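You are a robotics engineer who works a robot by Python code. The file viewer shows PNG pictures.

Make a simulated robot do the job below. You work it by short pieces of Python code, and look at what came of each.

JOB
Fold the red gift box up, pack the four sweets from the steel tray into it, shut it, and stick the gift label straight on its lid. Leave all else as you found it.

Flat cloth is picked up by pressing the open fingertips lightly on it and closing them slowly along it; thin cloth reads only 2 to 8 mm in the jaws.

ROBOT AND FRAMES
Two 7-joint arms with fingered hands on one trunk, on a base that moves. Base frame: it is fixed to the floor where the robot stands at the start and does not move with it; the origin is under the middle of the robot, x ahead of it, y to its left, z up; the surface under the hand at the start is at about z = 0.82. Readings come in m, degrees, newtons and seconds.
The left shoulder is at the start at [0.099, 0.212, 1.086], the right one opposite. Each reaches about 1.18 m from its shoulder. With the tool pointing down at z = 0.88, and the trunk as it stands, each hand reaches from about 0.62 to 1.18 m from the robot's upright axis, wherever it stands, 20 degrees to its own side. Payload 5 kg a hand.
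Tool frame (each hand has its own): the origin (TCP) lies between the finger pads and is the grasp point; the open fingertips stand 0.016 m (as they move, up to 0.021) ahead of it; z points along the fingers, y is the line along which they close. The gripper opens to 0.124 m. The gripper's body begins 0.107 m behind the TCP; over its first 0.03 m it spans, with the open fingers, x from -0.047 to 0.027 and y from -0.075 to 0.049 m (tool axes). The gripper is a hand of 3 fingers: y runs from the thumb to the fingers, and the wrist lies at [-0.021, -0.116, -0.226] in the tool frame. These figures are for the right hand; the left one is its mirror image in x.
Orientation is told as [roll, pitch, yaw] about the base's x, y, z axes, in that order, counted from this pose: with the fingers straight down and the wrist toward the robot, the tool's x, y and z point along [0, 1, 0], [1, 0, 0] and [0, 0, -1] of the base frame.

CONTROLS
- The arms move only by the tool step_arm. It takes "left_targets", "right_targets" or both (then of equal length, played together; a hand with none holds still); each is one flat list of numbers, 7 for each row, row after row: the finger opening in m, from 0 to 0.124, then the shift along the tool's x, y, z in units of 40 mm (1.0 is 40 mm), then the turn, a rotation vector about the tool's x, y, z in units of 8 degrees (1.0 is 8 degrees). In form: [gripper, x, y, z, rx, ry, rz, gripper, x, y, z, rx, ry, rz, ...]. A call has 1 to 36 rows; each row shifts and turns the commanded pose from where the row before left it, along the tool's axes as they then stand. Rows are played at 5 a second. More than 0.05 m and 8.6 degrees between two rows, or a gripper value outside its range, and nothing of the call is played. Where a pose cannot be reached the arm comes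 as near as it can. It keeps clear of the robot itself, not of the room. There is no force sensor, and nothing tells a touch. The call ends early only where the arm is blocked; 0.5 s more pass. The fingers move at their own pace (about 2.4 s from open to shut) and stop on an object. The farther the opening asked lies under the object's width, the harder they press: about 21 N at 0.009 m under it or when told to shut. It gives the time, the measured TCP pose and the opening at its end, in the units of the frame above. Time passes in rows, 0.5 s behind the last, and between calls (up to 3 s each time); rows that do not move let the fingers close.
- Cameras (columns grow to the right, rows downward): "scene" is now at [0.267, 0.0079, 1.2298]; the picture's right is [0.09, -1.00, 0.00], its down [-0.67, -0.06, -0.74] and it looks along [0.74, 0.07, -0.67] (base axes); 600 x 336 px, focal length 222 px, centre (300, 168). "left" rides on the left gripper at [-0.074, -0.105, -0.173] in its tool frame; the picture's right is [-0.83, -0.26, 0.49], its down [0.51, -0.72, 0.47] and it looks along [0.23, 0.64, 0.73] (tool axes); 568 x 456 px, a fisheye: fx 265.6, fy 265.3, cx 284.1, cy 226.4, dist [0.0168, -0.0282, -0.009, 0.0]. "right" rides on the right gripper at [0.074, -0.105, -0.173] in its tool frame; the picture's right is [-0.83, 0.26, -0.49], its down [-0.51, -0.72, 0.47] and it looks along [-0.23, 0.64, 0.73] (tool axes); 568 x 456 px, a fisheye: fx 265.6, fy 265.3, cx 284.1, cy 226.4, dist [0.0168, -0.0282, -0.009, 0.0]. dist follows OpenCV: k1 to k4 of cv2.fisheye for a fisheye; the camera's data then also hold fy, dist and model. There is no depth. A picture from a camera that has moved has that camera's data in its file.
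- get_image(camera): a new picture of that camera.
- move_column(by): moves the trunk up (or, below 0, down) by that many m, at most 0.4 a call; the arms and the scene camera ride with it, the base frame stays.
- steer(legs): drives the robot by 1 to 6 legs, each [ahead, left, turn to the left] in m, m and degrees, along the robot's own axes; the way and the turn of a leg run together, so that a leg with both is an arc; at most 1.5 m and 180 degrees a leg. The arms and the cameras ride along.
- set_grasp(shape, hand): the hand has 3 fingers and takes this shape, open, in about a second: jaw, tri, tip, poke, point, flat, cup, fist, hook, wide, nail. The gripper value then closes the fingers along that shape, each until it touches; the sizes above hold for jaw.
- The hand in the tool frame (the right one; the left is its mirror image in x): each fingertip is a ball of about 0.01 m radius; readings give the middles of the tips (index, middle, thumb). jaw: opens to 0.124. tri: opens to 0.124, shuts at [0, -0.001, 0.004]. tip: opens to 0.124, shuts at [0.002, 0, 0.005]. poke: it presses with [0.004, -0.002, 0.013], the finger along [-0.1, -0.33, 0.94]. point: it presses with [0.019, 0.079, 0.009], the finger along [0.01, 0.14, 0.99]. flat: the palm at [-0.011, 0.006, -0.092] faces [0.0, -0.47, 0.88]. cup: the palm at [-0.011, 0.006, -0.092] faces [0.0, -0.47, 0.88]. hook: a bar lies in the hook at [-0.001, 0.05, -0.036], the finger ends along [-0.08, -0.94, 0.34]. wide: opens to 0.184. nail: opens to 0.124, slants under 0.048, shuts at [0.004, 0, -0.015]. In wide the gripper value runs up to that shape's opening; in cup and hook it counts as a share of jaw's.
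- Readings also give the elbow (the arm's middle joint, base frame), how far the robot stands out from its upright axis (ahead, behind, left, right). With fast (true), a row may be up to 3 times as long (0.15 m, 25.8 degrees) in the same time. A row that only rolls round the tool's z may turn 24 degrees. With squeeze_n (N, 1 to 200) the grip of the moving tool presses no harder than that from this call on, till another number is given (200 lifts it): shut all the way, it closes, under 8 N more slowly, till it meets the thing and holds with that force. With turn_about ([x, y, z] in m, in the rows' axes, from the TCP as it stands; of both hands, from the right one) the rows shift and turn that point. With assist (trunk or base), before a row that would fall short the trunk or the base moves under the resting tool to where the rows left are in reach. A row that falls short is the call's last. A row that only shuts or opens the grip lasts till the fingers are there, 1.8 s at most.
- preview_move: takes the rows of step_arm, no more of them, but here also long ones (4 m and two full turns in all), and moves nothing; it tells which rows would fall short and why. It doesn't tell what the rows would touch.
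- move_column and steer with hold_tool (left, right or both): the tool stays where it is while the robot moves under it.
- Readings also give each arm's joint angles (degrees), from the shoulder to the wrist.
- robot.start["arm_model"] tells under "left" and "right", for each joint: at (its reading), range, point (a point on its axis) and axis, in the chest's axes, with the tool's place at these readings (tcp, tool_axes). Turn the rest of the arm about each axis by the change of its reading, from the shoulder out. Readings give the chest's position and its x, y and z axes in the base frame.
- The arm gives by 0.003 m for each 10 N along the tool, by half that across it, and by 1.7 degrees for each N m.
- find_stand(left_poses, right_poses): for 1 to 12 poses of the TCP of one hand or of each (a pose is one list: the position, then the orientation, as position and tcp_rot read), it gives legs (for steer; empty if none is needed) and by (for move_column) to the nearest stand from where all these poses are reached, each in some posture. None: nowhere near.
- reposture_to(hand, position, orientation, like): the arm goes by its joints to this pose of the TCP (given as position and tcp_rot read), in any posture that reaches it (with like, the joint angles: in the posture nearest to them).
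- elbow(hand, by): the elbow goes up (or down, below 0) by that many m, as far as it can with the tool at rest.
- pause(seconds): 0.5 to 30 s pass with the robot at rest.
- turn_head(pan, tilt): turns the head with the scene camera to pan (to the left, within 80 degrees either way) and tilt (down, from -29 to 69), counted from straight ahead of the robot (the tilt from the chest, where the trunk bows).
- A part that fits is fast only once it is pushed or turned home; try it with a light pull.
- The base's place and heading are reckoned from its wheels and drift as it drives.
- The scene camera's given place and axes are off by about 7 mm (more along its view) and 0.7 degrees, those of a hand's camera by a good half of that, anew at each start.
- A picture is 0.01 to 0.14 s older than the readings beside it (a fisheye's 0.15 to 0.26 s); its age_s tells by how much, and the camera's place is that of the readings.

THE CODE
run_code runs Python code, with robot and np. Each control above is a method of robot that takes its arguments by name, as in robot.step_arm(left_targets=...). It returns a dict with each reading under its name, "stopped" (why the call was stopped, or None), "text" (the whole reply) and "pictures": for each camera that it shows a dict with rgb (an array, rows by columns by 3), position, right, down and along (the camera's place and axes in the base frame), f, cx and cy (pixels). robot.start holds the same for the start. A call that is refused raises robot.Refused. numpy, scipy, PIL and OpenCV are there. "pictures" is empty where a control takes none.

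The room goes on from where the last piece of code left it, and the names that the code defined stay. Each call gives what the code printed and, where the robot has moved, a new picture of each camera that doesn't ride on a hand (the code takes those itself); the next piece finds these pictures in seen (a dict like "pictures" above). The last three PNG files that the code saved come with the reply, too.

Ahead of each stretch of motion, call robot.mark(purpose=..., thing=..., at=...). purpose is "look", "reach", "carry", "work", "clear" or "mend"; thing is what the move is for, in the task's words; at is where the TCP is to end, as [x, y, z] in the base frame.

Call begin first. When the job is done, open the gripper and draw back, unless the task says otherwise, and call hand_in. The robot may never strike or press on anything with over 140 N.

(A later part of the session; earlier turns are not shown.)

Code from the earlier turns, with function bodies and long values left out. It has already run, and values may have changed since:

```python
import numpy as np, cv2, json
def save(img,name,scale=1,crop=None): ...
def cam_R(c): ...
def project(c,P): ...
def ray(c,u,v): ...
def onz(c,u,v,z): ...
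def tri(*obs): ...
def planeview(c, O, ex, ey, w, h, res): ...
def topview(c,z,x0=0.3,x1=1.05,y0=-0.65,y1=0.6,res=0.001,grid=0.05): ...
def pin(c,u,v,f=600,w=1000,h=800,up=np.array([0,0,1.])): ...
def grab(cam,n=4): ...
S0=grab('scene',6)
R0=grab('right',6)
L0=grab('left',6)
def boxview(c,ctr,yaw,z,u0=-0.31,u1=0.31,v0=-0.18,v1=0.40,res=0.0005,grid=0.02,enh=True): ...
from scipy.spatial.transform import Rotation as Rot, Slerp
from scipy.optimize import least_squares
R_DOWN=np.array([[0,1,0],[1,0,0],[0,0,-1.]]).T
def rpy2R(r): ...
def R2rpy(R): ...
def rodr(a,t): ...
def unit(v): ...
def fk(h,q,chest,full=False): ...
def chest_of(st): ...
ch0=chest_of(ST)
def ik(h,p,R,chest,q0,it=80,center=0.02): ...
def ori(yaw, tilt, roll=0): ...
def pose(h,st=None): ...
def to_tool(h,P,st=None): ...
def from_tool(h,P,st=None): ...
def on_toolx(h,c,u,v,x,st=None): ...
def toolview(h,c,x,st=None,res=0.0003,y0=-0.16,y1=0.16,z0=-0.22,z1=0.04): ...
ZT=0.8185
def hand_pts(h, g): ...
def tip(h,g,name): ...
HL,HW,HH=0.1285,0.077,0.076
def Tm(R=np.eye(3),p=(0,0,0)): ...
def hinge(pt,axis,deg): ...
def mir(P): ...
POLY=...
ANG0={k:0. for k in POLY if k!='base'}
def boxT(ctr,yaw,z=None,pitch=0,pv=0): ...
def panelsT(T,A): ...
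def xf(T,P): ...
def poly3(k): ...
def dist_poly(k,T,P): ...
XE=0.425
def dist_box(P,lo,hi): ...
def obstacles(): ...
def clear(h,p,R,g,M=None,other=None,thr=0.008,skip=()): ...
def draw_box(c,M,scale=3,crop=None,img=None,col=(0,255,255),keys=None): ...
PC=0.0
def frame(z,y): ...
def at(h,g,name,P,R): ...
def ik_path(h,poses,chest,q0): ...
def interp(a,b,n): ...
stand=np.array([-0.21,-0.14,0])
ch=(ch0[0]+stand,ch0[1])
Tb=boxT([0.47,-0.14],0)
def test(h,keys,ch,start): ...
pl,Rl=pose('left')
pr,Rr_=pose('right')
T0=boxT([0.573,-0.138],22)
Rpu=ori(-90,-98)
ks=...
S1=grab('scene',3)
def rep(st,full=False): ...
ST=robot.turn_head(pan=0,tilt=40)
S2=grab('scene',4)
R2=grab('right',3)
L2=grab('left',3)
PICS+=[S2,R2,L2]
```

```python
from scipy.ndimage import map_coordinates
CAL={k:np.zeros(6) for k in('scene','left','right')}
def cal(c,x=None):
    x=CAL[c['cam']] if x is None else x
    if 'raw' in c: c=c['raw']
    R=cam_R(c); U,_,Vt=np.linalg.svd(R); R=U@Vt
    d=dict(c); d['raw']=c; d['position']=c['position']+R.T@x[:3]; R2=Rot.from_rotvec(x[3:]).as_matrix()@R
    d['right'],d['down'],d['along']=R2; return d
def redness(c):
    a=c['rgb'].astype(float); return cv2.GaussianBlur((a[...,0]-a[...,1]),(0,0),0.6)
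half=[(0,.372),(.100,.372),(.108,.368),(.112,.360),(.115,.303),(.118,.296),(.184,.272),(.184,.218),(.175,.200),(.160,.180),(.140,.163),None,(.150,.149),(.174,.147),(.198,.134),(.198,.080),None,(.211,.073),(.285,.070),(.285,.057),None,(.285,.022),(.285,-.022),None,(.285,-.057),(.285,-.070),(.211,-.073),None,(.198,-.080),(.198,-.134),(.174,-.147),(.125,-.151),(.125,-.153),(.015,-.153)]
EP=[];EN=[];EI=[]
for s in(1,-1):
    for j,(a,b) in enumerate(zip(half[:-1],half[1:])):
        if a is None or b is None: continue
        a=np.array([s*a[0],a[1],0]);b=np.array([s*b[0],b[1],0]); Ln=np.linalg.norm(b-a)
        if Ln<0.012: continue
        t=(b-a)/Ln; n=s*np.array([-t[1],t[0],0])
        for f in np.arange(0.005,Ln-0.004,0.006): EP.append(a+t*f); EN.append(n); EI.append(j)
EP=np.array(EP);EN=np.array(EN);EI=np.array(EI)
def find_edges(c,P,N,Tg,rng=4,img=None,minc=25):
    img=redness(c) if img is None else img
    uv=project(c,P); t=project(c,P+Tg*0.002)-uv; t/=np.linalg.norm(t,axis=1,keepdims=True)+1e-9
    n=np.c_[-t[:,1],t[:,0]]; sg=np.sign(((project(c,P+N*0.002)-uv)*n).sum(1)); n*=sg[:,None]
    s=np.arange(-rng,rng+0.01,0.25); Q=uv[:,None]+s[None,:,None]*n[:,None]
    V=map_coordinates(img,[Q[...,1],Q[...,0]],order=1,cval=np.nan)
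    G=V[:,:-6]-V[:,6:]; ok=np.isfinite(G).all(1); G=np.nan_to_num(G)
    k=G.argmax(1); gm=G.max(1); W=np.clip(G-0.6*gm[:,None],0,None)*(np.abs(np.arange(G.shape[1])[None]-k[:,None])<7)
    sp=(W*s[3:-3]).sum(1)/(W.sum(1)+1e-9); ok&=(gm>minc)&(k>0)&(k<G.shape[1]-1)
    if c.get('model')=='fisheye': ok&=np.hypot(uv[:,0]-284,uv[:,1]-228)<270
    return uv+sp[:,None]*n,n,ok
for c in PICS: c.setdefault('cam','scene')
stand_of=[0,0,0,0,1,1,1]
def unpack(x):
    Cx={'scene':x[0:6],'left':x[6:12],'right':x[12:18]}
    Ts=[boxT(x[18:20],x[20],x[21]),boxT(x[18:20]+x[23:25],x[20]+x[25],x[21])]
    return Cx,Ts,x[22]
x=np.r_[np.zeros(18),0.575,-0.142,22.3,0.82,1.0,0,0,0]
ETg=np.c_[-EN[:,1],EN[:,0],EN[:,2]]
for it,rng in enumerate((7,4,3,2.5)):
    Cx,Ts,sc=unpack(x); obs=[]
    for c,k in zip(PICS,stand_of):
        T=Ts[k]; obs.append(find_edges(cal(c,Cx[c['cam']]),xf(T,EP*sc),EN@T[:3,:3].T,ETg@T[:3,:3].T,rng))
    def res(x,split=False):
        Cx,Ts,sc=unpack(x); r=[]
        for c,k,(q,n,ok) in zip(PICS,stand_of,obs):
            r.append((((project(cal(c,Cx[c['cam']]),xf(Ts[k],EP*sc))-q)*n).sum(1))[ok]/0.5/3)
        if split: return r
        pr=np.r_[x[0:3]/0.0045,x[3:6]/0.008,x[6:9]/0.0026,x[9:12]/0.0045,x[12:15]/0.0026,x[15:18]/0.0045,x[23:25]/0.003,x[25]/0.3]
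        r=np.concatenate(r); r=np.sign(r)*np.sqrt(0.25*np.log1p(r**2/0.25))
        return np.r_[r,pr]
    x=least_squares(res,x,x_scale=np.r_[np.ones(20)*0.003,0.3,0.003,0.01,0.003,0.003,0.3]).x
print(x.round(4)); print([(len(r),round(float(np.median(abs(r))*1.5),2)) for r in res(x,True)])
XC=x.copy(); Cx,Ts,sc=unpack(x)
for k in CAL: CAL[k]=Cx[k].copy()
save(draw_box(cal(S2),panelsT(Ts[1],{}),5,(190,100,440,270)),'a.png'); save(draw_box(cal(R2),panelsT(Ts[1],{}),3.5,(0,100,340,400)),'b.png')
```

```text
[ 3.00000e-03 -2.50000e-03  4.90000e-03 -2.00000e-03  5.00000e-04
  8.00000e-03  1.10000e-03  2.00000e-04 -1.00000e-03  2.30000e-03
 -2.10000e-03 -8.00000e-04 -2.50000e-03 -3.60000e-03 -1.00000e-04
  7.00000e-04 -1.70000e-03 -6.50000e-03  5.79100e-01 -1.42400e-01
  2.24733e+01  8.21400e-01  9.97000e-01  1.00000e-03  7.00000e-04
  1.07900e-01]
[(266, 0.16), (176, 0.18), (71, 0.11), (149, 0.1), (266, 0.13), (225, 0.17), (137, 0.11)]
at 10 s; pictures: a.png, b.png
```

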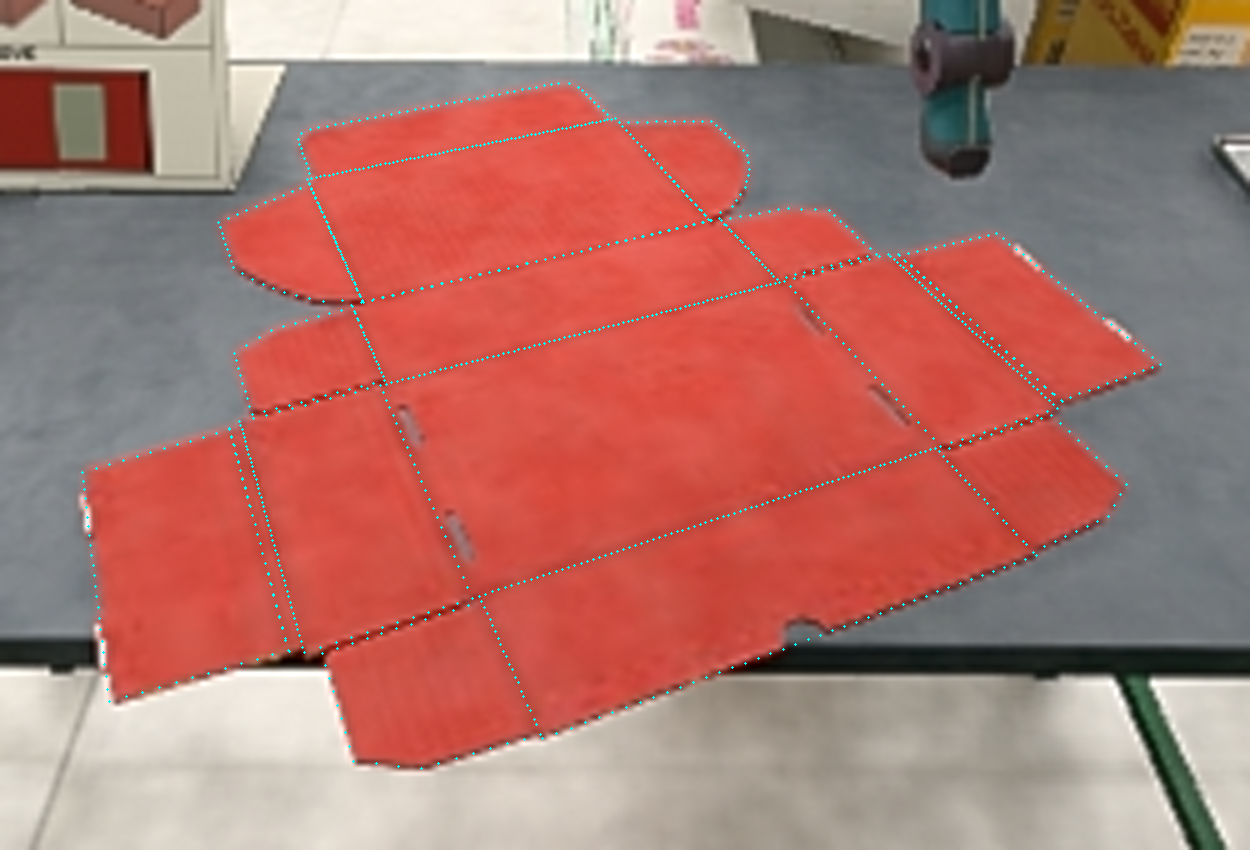

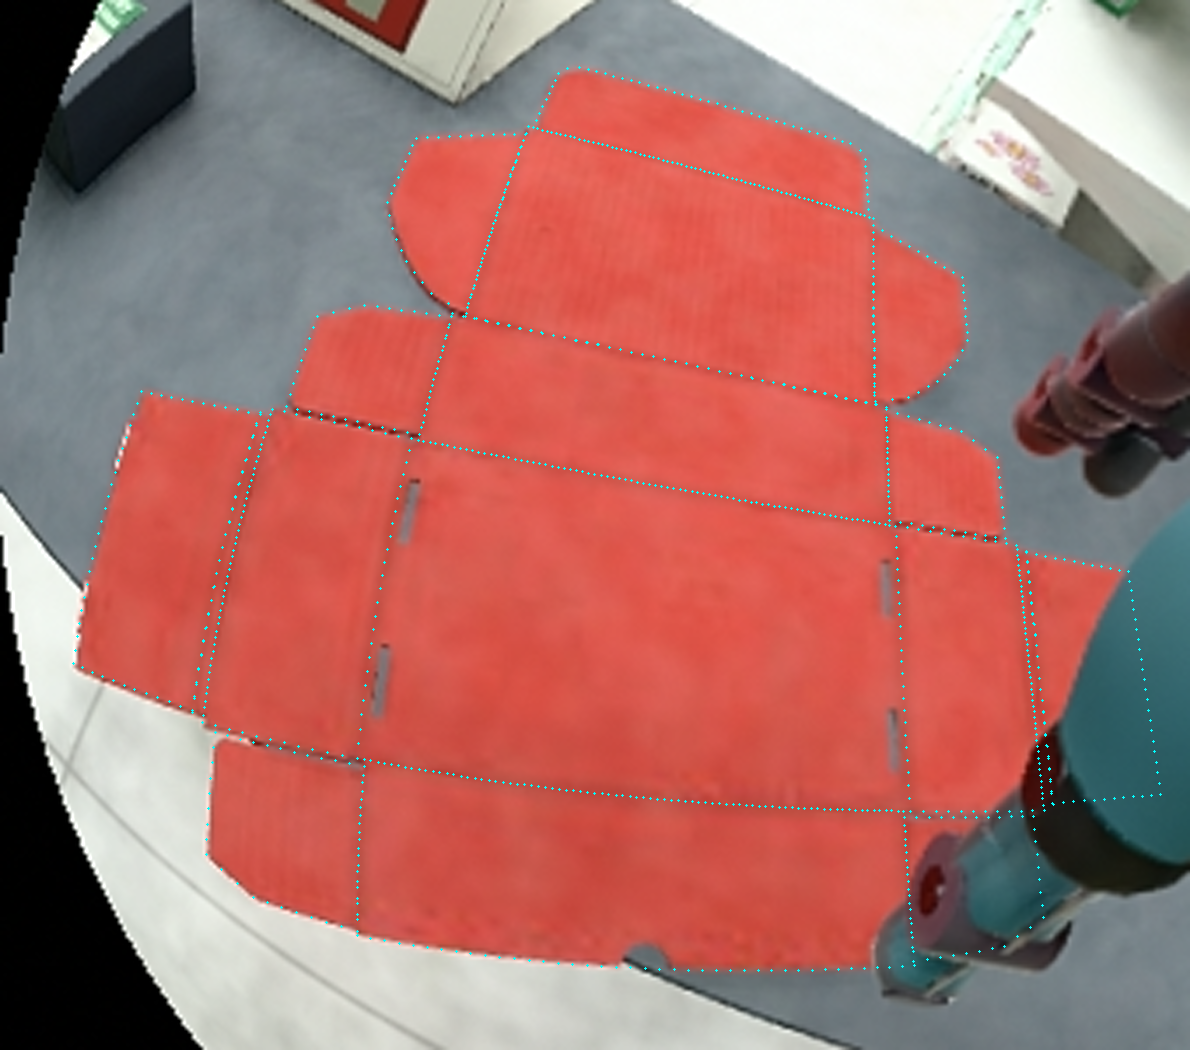

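```python
ZT=0.820
S2c,R2c,L2c=cal(S2),cal(R2),cal(L2)
g=cv2.GaussianBlur(S2['rgb'].astype(float).mean(2),(0,0),0.5)
ys=np.r_[np.arange(0.5,0.15,-0.05),np.arange(-0.28,-0.8,-0.05)]
P=np.c_[np.full(len(ys),0.43),ys,np.full(len(ys),ZT)]
q,n,ok=find_edges(S2c,P,np.tile([-1.,0,0],(len(ys),1)),np.tile([0,1.,0],(len(ys),1)),4,g,10)
print(np.array([onz(S2c,*a,ZT)[:2] for a in q[ok]]).round(4).tolist())
for c in (L2c,R2c):
    g=cv2.GaussianBlur(c['rgb'].astype(float).mean(2),(0,0),0.5)
    q,n,ok=find_edges(c,P,np.tile([-1.,0,0],(len(ys),1)),np.tile([0,1.,0],(len(ys),1)),5,-g,30)
    print(np.array([onz(c,*a,ZT)[:2] for a in q[ok]]).round(4).tolist())
print('edge bottom',[onz(S2c,400,v,ZT) for v in (227,228,229,230,234)])
save(np.hstack([topview(c,ZT+0.018,0.40,0.92,-0.86,-0.52,0.0007,0.02) for c in (S2c,R2c,cal(S1))]),'a.png')
save(S2['rgb'],'b.png',8,(420,115,590,220))
```

```text
[[0.4375, 0.254], [0.4372, -0.2822], [0.4373, -0.3328], [0.4372, -0.3834], [0.4372, -0.434], [0.4372, -0.4845], [0.4373, -0.5351], [0.4373, -0.5858], [0.4374, -0.6364], [0.4373, -0.6869], [0.4371, -0.7373]]
[]
[[0.4372, -0.3796], [0.4374, -0.4294], [0.4372, -0.4792], [0.4374, -0.5289], [0.4379, -0.5786], [0.4373, -0.6283], [0.4373, -0.678], [0.4372, -0.7276]]
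edge bottom [array([ 0.44203665, -0.30860826,  0.82      ]), array([ 0.43943895, -0.30772482,  0.82      ]), array([ 0.43686232, -0.30684855,  0.82      ]), array([ 0.43430653, -0.30597936,  0.82      ]), array([ 0.42428666, -0.30257175,  0.82      ])]
at 10 s; pictures: a.png, b.png
```

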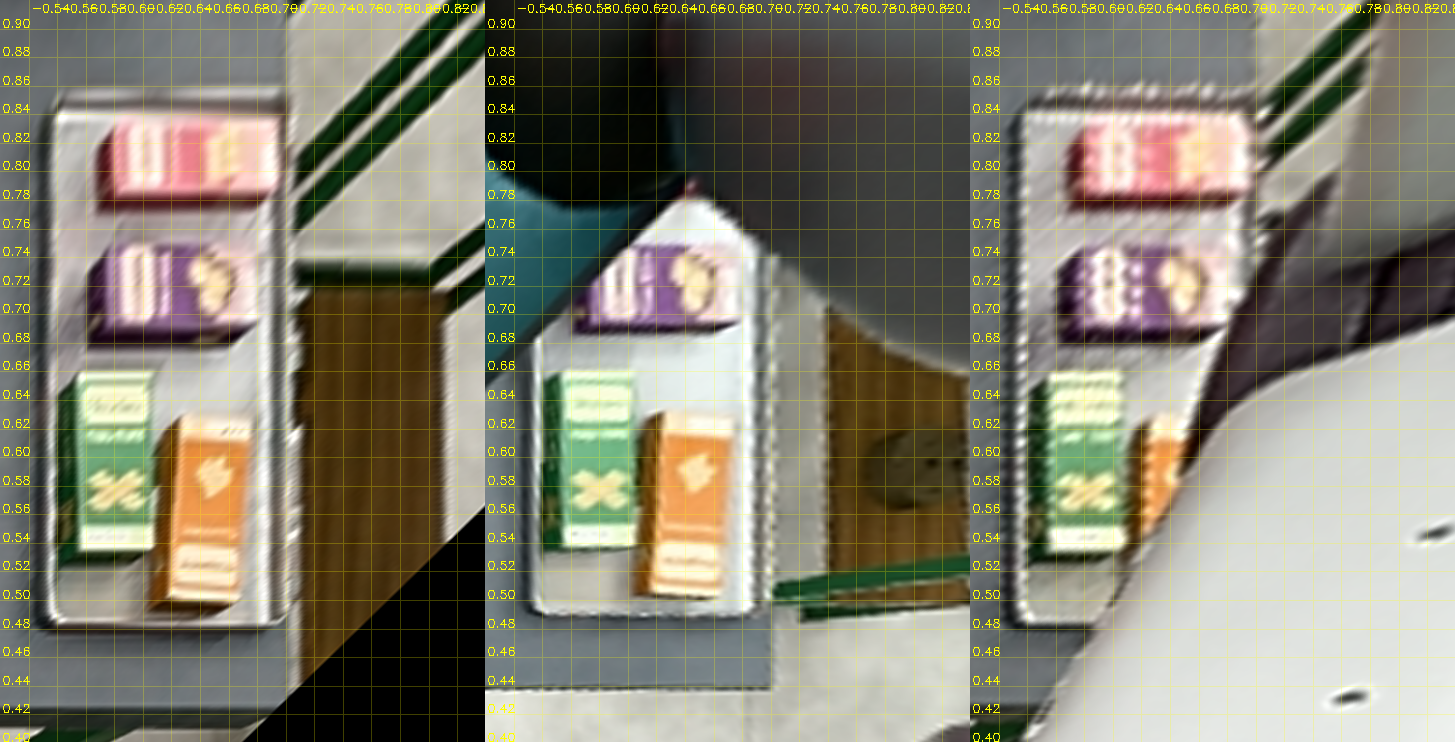

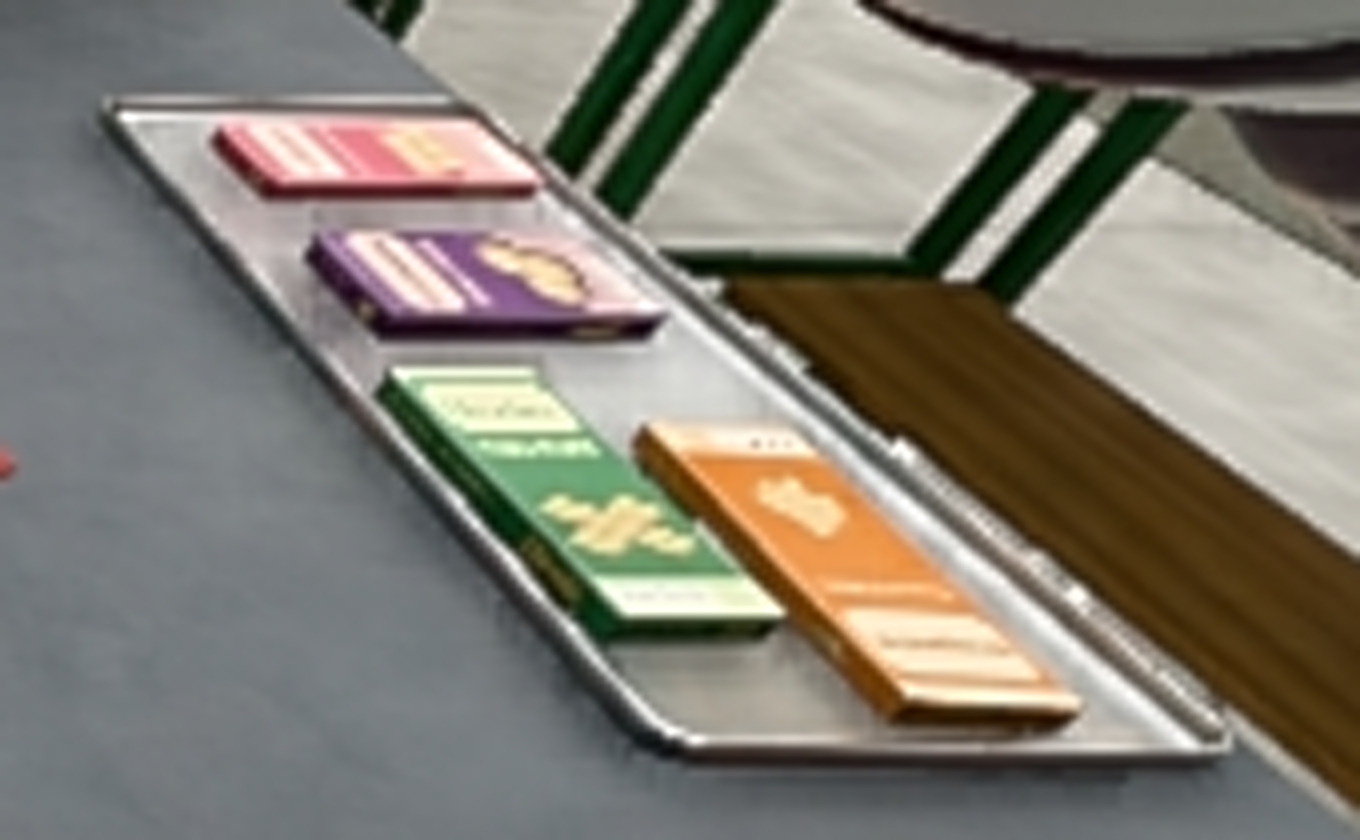

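```python
XE=0.4373
def obstacles(): return {'table':([XE,-0.82,ZT-0.018],[1.0,0.57,ZT]),'disp':([0.585,0.29,ZT],[0.71,0.43,ZT+0.085]),'card':([0.795,0.125,ZT],[0.99,0.55,1.09]),'tray':([0.49,-0.71,ZT],[0.87,-0.54,ZT+0.02])}
ch=chest_of(ST); YC=-0.10
Tb=boxT([XE+0.045,YC],0); T0=boxT([0.5801,-0.1417],22.58)
def Rx(a): return Rot.from_euler('x',a,degrees=True).as_matrix()
def Ry(a): return Rot.from_euler('y',a,degrees=True).as_matrix()
def Rz(a): return Rot.from_euler('z',a,degrees=True).as_matrix()
test('left',[('drag0',xf(T0,[-.02,-.066,.014]),ori(-68,0)),('drag1',xf(Tb,[-.02,-.066,.014]),ori(-90,0)),('hold',xf(Tb,[-.12,.01,.014]),ori(-90,0)),('holdlean',xf(Tb,[-.12,.01,.014]),Ry(-30)@ori(-90,0))],ch,pose('left'))
Rpu=ori(-90,-98)
ks=[('mid',xf(Tb,[.3,.1,.15]),ori(-45,-50)),('pre',at('right',.124,'fingers',xf(Tb,[.22,.128,.014]),Rpu),Rpu),('in',at('right',.124,'fingers',xf(Tb,[.10,.128,.014]),Rpu),Rpu)]
for a in(45,90,120):
    Rk=Ry(-min(a,80))@Rpu
    ks.append(('a%d'%a,at('right',.124,'fingers',xf(panelsT(Tb,{'B':a})['B'],[.10,.128,-.012]),Rk),Rk))
for a,hd,tl in((0,60,85),(60,60,60),(120,60,45)):
    Rk=ori(hd,tl); ks.append(('F%d'%a,at('right',.124,'thumb',xf(panelsT(Tb,{'F':a})['F'],[.08,-.14,-.012]),Rk),Rk))
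for nm,P,Rk in(('side0',[.24,-.065,-.012],ori(60,85)),('side90',[.14,0,.12],ori(90,40)),('pinch',[.125,0,.03],ori(90,0))):
    ks.append((nm,at('right',.124 if nm!='pinch' else 0,'thumb',xf(Tb,P),Rk),Rk))
test('right',ks,ch,pose('right'))
def rows_to(cur,poses,gs):
    rows=[]; p,R=cur
    for (p2,R2),g in zip(poses,gs):
        rows+= [float(g)]+list(R.T@(p2-p)/0.04)+list(np.degrees(Rot.from_matrix(R.T@R2).as_rotvec())/8); p,R=p2,R2
    return [float(v) for v in rows]
r=robot.preview_move(right_targets=rows_to(pose('right'),[(k[1],k[2]) for k in ks],[0.124]*len(ks)))
print(r['text'])
```

```text
left drag0 maxerr 0.000 0.0 [107.  36. -71. 118.  73. -67.  11.] elbow [0.36 0.38 0.97]
left drag1 maxerr 0.000 0.0 [104.  46. -68. 127.  89. -67. -13.] elbow [0.31 0.45 0.96]
left hold maxerr 0.000 0.0 [101.  53. -63. 117.  99. -71. -31.] elbow [0.26 0.49 0.97]
left holdlean maxerr 0.000 0.0 [ 93.  60. -60. 134.  69. -56. -29.] elbow [0.21 0.53 0.96]
right mid maxerr 0.000 0.0 [ 133.   59.  -86.   91.  107. -103.   80.] elbow [ 0.25 -0.69  1.13]
right pre maxerr 0.000 0.0 [ 77.  58. -33.  93. 123. -79. 111.] elbow [ 0.17 -0.69  0.9 ]
right in maxerr 0.000 0.0 [ 80.  51. -38. 100. 116. -72. 121.] elbow [ 0.21 -0.66  0.88]
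right a45 maxerr 0.000 0.0 [ 55.  46. -13. 116.  98. -58.  90.] elbow [ 0.11 -0.64  0.78]
right a90 maxerr 0.000 0.0 [ 39.  31.   2. 122.  95. -56.  51.] elbow [ 0.03 -0.55  0.68]
right a120 maxerr 0.000 0.0 [ 35.  31.   4. 125.  95. -56.  52.] elbow [ 0.01 -0.55  0.68]
right F0 maxerr 0.000 0.0 [ 15.   4.  12. 135. 123. -58. -79.] elbow [-0.17 -0.34  0.63]
right F60 maxerr 0.016 2.6 [ 30.  35.   1. 142.  96. -39. -39.] elbow [-0.03 -0.57  0.69]
right F120 maxerr 0.014 2.3 [ 55.  52. -19. 140.  74. -37.  -5.] elbow [ 0.1  -0.66  0.81]
right side0 maxerr 0.000 0.0 [ 30.   6.  31. 120. 127. -73. -68.] elbow [-0.04 -0.36  0.61]
right side90 maxerr 0.000 0.0 [ 71.  39. -12. 117. 114. -75. -37.] elbow [ 0.22 -0.59  0.8 ]
right pinch maxerr 0.000 0.0 [100.  56. -59. 119. 101. -73. -32.] elbow [ 0.25 -0.68  0.98]
right hand would fall short: row 8 (row 8: joint 4 at its end (1 is at the shoulder); short by 0.018 m and 7.0 degrees; another posture of the arm reaches the last pose; with assist the robot looks for a place from which the rows are in reach)
right fingertips at the last pose, as now bent (base frame): [[0.474, -0.144, 0.853], [0.499, -0.143, 0.852], [0.483, -0.287, 0.855]]
at 10 s; pictures: scene
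```

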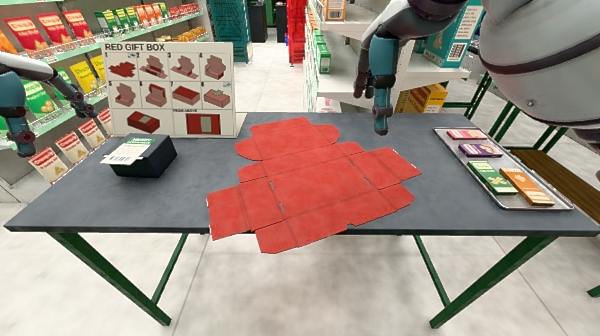

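```python
CMD={h:pose(h) for h in('left','right')}; G={'left':0.124,'right':0.124}
def plan(h,wps,v=0.035,w=6.5,smooth=2,n=None):
    # wps: (p,R[,g]); returns list of (p,R,g)
    pts=[(CMD[h][0],CMD[h][1],G[h])]
    for a in wps: pts.append((np.asarray(a[0],float),a[1],a[2] if len(a)>2 and a[2] is not None else pts[-1][2]))
    s=[0]
    for a,b in zip(pts[:-1],pts[1:]):
        s.append(s[-1]+max(np.linalg.norm(b[0]-a[0])/v,np.degrees(Rot.from_matrix(a[1].T@b[1]).magnitude())/w,abs(b[2]-a[2])/0.011,1e-6))
    N=max(int(np.ceil(s[-1]-1e-3)),1) if n is None else n-(smooth-1)
    t=np.linspace(0,s[-1],N+1); t[-1]=s[-1]
    P=np.array([np.interp(t,s,[a[0][i] for a in pts]) for i in range(3)]).T
    Q=Slerp(s,Rot.from_matrix([a[1] for a in pts]))(t); gg=np.interp(t,s,[a[2] for a in pts])
    out=[]; gl=G[h]
    for i in range(1,N+smooth):
        idx=np.clip(np.arange(i-smooth+1,i+1),0,N); g=gg[min(i,N)]
        if abs(g-gl)>=0.0035 and (abs(g-gg[-1])>=0.0035 or abs(g-gg[-1])<1e-9): gl=g
        out.append((P[idx].mean(0),Q[idx].mean().as_matrix(),gl))
    out[-1]=(out[-1][0],out[-1][1],gg[-1])
    return out
def both(lw,rw,**k):
    n=max(len(plan('left',lw,**k)),len(plan('right',rw,**k)))
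    return plan('left',lw,n=n,**k),plan('right',rw,n=n,**k)
def _rows(h,path): return rows_to(CMD[h],[(a[0],a[1]) for a in path],[min(max(a[2],0),0.124) if ST[h+'_shape']!='wide' else a[2] for a in path])
def padto(h,path,n):
    last=path[-1] if path else (CMD[h][0],CMD[h][1],G[h]); return list(path)+[last]*(n-len(path))
def prev(left=None,right=None):
    n=max(len(left or []),len(right or [])); k={}
    for h,pa in(('left',left),('right',right)):
        if pa:
            pa=padto(h,pa,n); st=int(np.ceil(n/36)); pa=pa[::-1][::st][::-1]; k[h+'_targets']=_rows(h,pa)
    print(robot.preview_move(**k)['text'].split('\n')[0:4:1])
LOG=[]
def run(left=None,right=None,quiet=False,**kw):
    global ST
    n=max(len(left or []),len(right or []))
    P={h:padto(h,pa,n) for h,pa in(('left',left),('right',right)) if pa}
    for i in range(0,n,36):
        k={h+'_targets':_rows(h,pa[i:i+36]) for h,pa in P.items()}
        ST=robot.step_arm(**k,**kw); LOG.append({a:b for a,b in ST.items() if a!='pictures'})
        for h,pa in P.items():
            a=pa[i:i+36][-1]; CMD[h]=(a[0],a[1]); G[h]=a[2]
        if ST['stopped']:
            print('STOPPED',ST['stopped']); print(ST['text'])
            for h in P: CMD[h]=pose(h)
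            return False
    if not quiet: status()
    return True
def err(h):
    p,R=pose(h); return (p-CMD[h][0])*1000,np.degrees(Rot.from_matrix(R@CMD[h][1].T).as_rotvec())
def status():
    for h in('left','right'):
        e,a=err(h)
        print(h,'t',ST['time'],'p',ST[h+'_position'],'err mm',e.round(1),'deg',a.round(1),'w',ST[h+'_width'],'q',np.round(ST[h+'_joint angles']).astype(int).tolist(),'el',np.round(ST[h+'_elbow'],2).tolist())
def tips(h): return from_tool(h,ST[h+'_fingertips'])
def check(h,path,M=None,other=None,step=2,thr=0.008,skip=(),Ms=None):
    q=ST[h+'_joint angles']; ch=chest_of(ST)
    for i,(p,R,g) in enumerate(path):
        q,e,ea=ik(h,p,R,ch,q,it=25,center=0.005)
        if i%step and i<len(path)-1: continue
        o='left' if h=='right' else 'right'
        oo=(o,)+tuple(other[min(i,len(other)-1)]) if other else (o,CMD[o][0],CMD[o][1],G[o])
        c=clear(h,p,R,g,Ms[min(i,len(Ms)-1)] if Ms else M,oo,thr,skip)
        pts=fk(h,q,ch,True)[2]; F=np.linspace(pts[3],pts[5],15); df=(dist_box(F,*obstacles()['table'])-0.058).min()
        if df<0.02: c.append('forearm/table:%.0f'%(df*1000))
        if e>0.002 or ea>1: c.append('IK %.3f %.1f %s'%(e,ea,q.round(0)))
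        if c: print(' ',h,i,c)
    print(h,len(path),'rows; end q',q.round(0),'elbow',fk(h,q,ch,True)[2][3].round(2))
# left: thumb-middle line along u
gH=0.085
RH=Rz(22.58-90-8.7)@R_DOWN
print((tip('left',gH,'middle')-tip('left',gH,'thumb'))@RH.T@T0[:3,:3])
mid=(tip('left',gH,'middle')+tip('left',gH,'thumb'))/2
pH=xf(T0,[-0.01,-0.066,0.010+0.018])-RH@mid
Rpu=ori(-90,-95)
pR=at('right',.124,'fingers',xf(Tb,[.24,.128,.11]),Rpu)
lp,rp=both([(pH+[0,0.08,0.07],RH,gH),(pH,RH,gH)],[((CMD['right'][0]+pR)/2+[0,-0.04,0.01],interp(CMD['right'],(pR,Rpu),2)[0][1]),(pR,Rpu)])
check('left',lp,panelsT(T0,{}),rp); check('right',rp,panelsT(T0,{}),lp)
prev(lp,rp)
```

```text
[ 1.06212031e-01 -6.64839370e-05 -2.94065599e-03]
left 20 rows; end q [106.  33. -67. 115.  79. -70.   1.] elbow [0.37 0.36 0.96]
right 20 rows; end q [101.  67. -55.  94. 134. -77. 113.] elbow [ 0.18 -0.72  1.01]
['every row is in reach', 'left fingertips at the last pose, as now bent (base frame): [[0.516, -0.23, 0.853], [0.54, -0.224, 0.852], [0.49, -0.089, 0.855]]', 'right fingertips at the last pose, as now bent (base frame): [[0.623, -0.34, 0.932], [0.598, -0.339, 0.931], [0.614, -0.355, 1.075]]']
at 10 s; pictures: scene
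```

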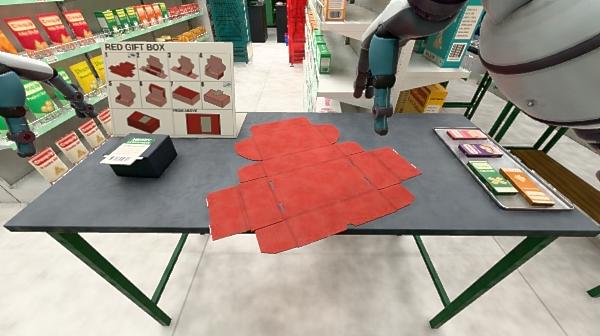

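```python
robot.mark(purpose='reach',thing='red gift box (flat blank)',at=[float(v) for v in pH])
run(lp,rp)
print(ST['left_fingertips'],tips('left').round(4)); print(ST['right_fingertips'])
def look(n=2):
    global S,Lc,Rc
    S,Lc,Rc=[cal(grab(k,n)) for k in('scene','left','right')]
    for c in(S,Lc,Rc): c['st']={a:b for a,b in ST.items() if a!='pictures'}
    HIST.append((S,Lc,Rc))
HIST=[]
def mark_tips(c,im,scale,crop=(0,0)):
    for h in('left','right'):
        for P in tips(h):
            uv=(project(c,P)-np.array(crop[:2])+0.5)*scale-0.5
            if abs(uv).max()>4000: continue
            e=(project(c,P+0.01*c['right'])-np.array(crop[:2])+0.5)*scale-0.5
            cv2.circle(im,tuple(int(v) for v in uv),int(min(np.linalg.norm(e-uv),200)),(255,255,0),1)
    return im
def show(M=None,scrop=(170,60,470,290),tipsmark=True):
    for c,nm,sc,cr in((S,'s.png',4,scrop),(Lc,'l.png',2,(0,0,568,456)),(Rc,'r.png',2,(0,0,568,456))):
        im=draw_box(c,M or {},sc,cr)
        if tipsmark: im=mark_tips(c,im,sc,cr)
        save(im,nm)
look(); show(panelsT(T0,{}))
```

```text
left t 14.2 p [0.5073, -0.16, 0.8577] err mm [-0.3 -0.3  1.4] deg [-0.   0.1  0.1] w 0.0822 q [87, 21, -43, 115, 68, -92, -5] el [0.34, 0.28, 0.82]
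right t 14.2 p [0.6138, -0.3513, 1.0028] err mm [ 0.  -0.7  0.5] deg [ 0.3  0.3 -0.2] w 0.1238 q [94, 64, -45, 93, 130, -80, 116] el [0.18, -0.71, 0.98]
[[-0.0075, 0.0513, 0.0055], [0.0148, 0.052, 0.0049], [-0.0004, -0.0527, 0.0035]] [[ 0.5124 -0.2116  0.8522]
 [ 0.5342 -0.2069  0.8528]
 [ 0.4942 -0.109   0.8542]]
[[0.0089, 0.0707, 0.0039], [-0.0148, 0.0723, 0.0048], [0.0006, -0.0723, 0.0025]]
at 14 s; pictures: scene, s.png, l.png, r.png
```

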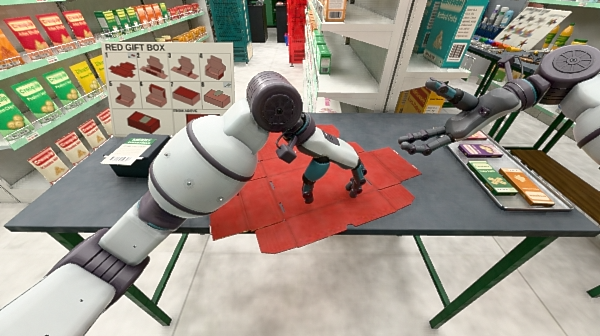

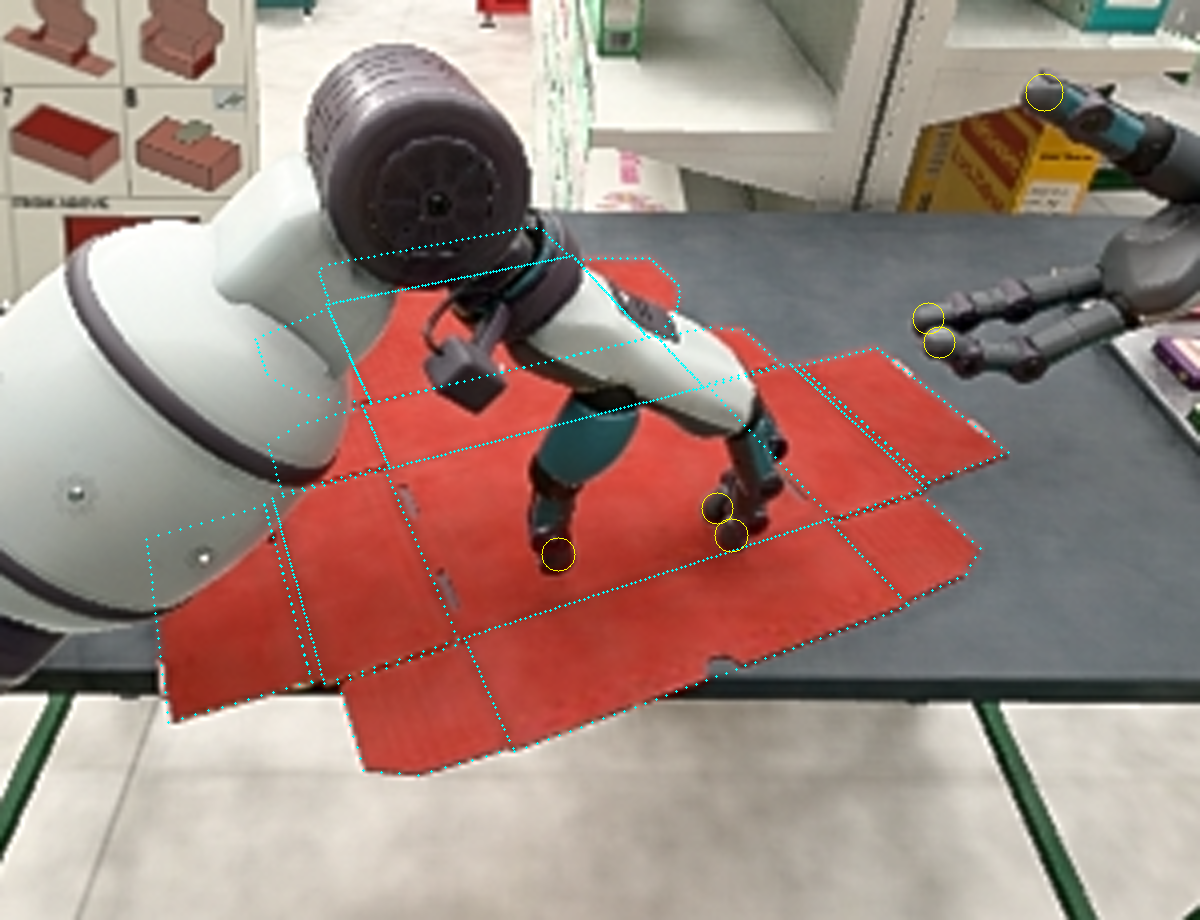

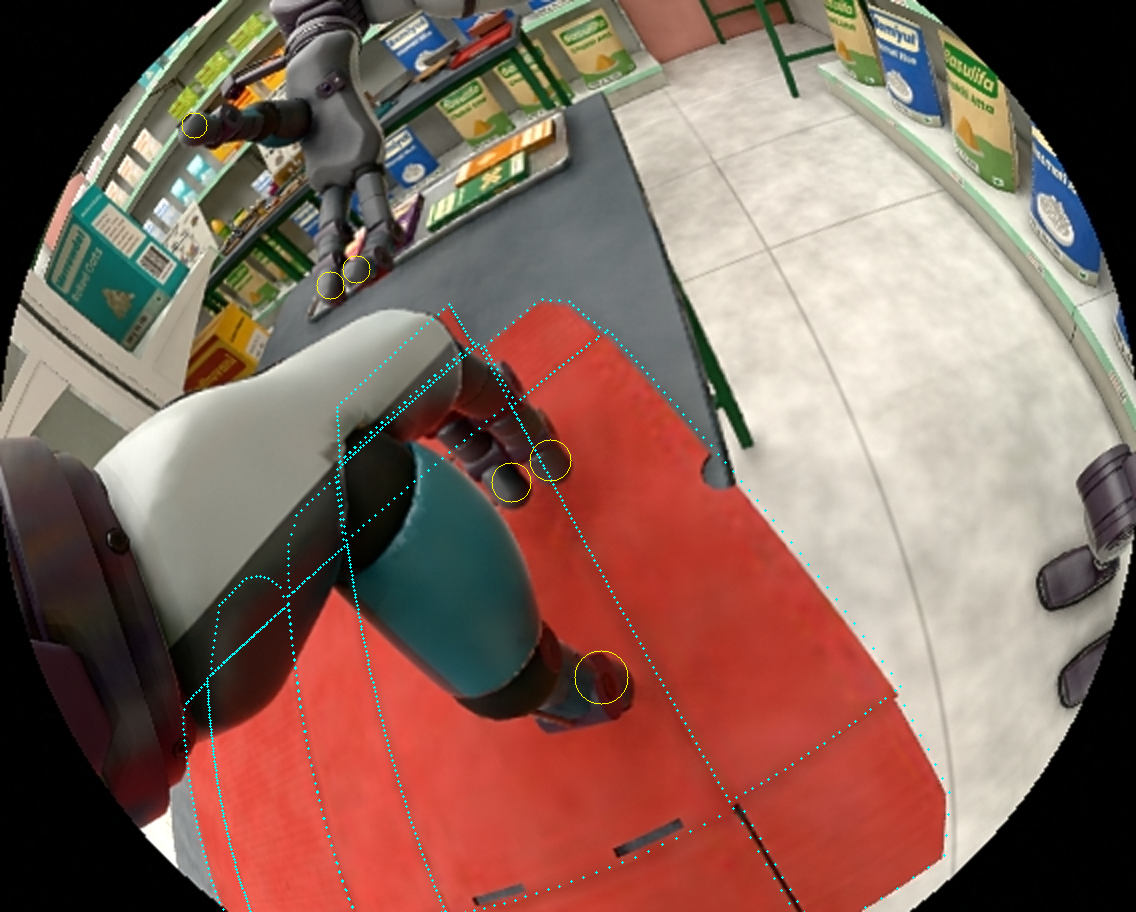

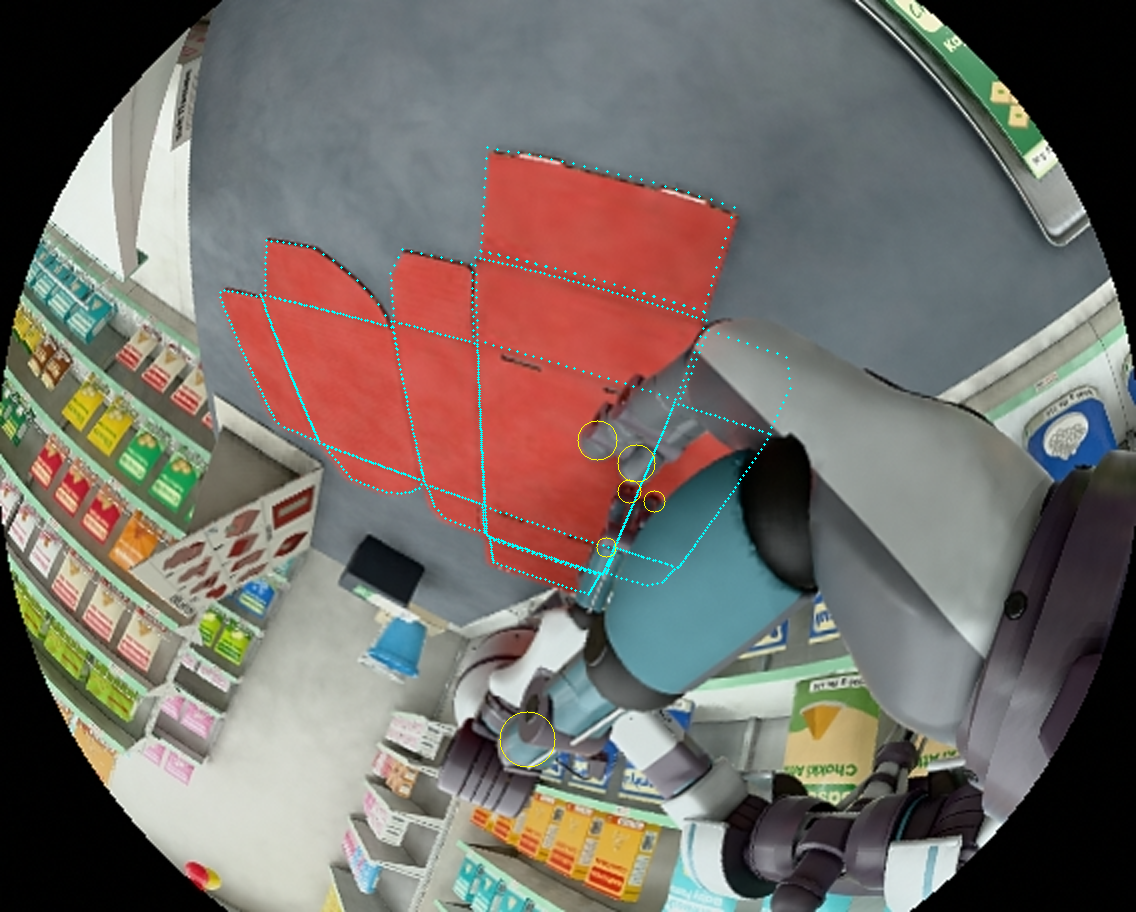

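```python
def rot_about(p,R,c,Rw): return c+Rw@(p-c),Rw@R
p,R=CMD['left']; c0=tips('left')[1:].mean(0)
Rw=T0[:3,:3]@Rx(-3)@Ry(-0.8)@T0[:3,:3].T
p,R=rot_about(p,R,c0,Rw)
print((np.array(ST['left_fingertips'])@R.T+p).round(4))
p1=p+[0,0,-0.019]
robot.mark(purpose='reach',thing='red gift box (press on its base)',at=[float(v) for v in p1+[0,0,-0.005]])
run(plan('left',[(p1,R)],v=0.007),quiet=True)
def feel(h): 
    e,a=err(h); print('  cmd z %.4f'%CMD[h][0][2],'err',e.round(1),a.round(1),'tips',tips(h)[:,2].round(4),(np.array(ST[h+'_fingertips'])*1000).round(1).tolist())
feel('left'); f0=np.array(ST['left_fingertips']); e0=err('left')[0][2]
for i in range(5):
    p,R=CMD['left']; run(plan('left',[(p+[0,0,-0.002],R)],smooth=1),quiet=True); feel('left')
    if err('left')[0][2]-e0>1.2 or np.abs(np.array(ST['left_fingertips'])-f0)[:,2].max()>0.002: break
```

```text
[[ 0.5125 -0.2114  0.8526]
 [ 0.5343 -0.2067  0.8521]
 [ 0.4945 -0.1087  0.852 ]]
  cmd z 0.8376 err [0.6 0.6 0.3] [ 0.2 -0.   0.1] tips [0.8338 0.8333 0.8334] [[-7.5, 51.3, 5.5], [14.8, 52.0, 4.9], [-0.4, -52.7, 3.5]]
  cmd z 0.8356 err [0.4 0.5 2.4] [ 0.3 -0.2  0.2] tips [0.8337 0.8333 0.8328] [[-7.5, 51.3, 5.5], [14.8, 52.0, 4.9], [0.0, -53.5, 4.3]]
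at 16 s; pictures: scene
```

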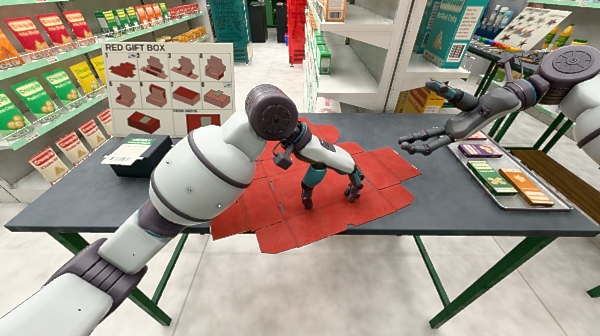

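```python
p,R=CMD['left']; run(plan('left',[(p+[0,0,-0.001],R)],smooth=1),quiet=True); feel('left')
def carry(Ta,Tb_,p,R):
    D=Tb_@np.linalg.inv(Ta); return xf(D,p),D[:3,:3]@R
T1=boxT([XE+0.066+0.008,YC],0)
print('tips in box frame',xf(np.linalg.inv(T0),tips('left')).round(4))
if err('left')[0][2]>2.5:
    p,R=CMD['left']; p2,R2=carry(T0,T1,p,R)
    robot.mark(purpose='work',thing='red gift box (slide the blank square to the table edge)',at=[float(v) for v in p2])
    path=plan('left',[(p2,R2)],v=0.009,w=2.2); check('left',path,None,skip=('table',)); run(path); feel('left')
    look(); show(panelsT(T1,{}))
```

```text
cmd z 0.8346 err [0.2 0.2 3.4] [ 0.5 -0.1  0.1] tips [0.8336 0.8325 0.833 ] [[-7.5, 51.3, 5.5], [15.6, 52.0, 5.5], [0.0, -53.5, 4.3]]
tips in box frame [[ 0.0383 -0.0888  0.0126]
 [ 0.0424 -0.0661  0.0115]
 [-0.0642 -0.0657  0.012 ]]
left 13 rows; end q [ 99.  41. -62. 120.  96. -74. -26.] elbow [0.32 0.42 0.93]
left t 19.3 p [0.4372, -0.0892, 0.8389] err mm [-0.3 -0.4  4.3] deg [-0.  -0.3 -0.1] w 0.0859 q [82, 29, -39, 120, 86, -95, -25] el [0.3, 0.34, 0.81]
right t 19.3 p [0.6133, -0.3518, 1.0028] err mm [-0.5 -1.2  0.5] deg [ 0.1  0.2 -0.2] w 0.1238 q [94, 64, -45, 93, 130, -81, 116] el [0.18, -0.71, 0.98]
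  cmd z 0.8346 err [-0.3 -0.4  4.3] [-0.  -0.3 -0.1] tips [0.8348 0.8338 0.8335] [[-7.5, 51.3, 5.5], [15.6, 52.0, 5.5], [-1.0, -54.1, 4.3]]
at 19 s; pictures: scene, s.png, l.png, r.png
```

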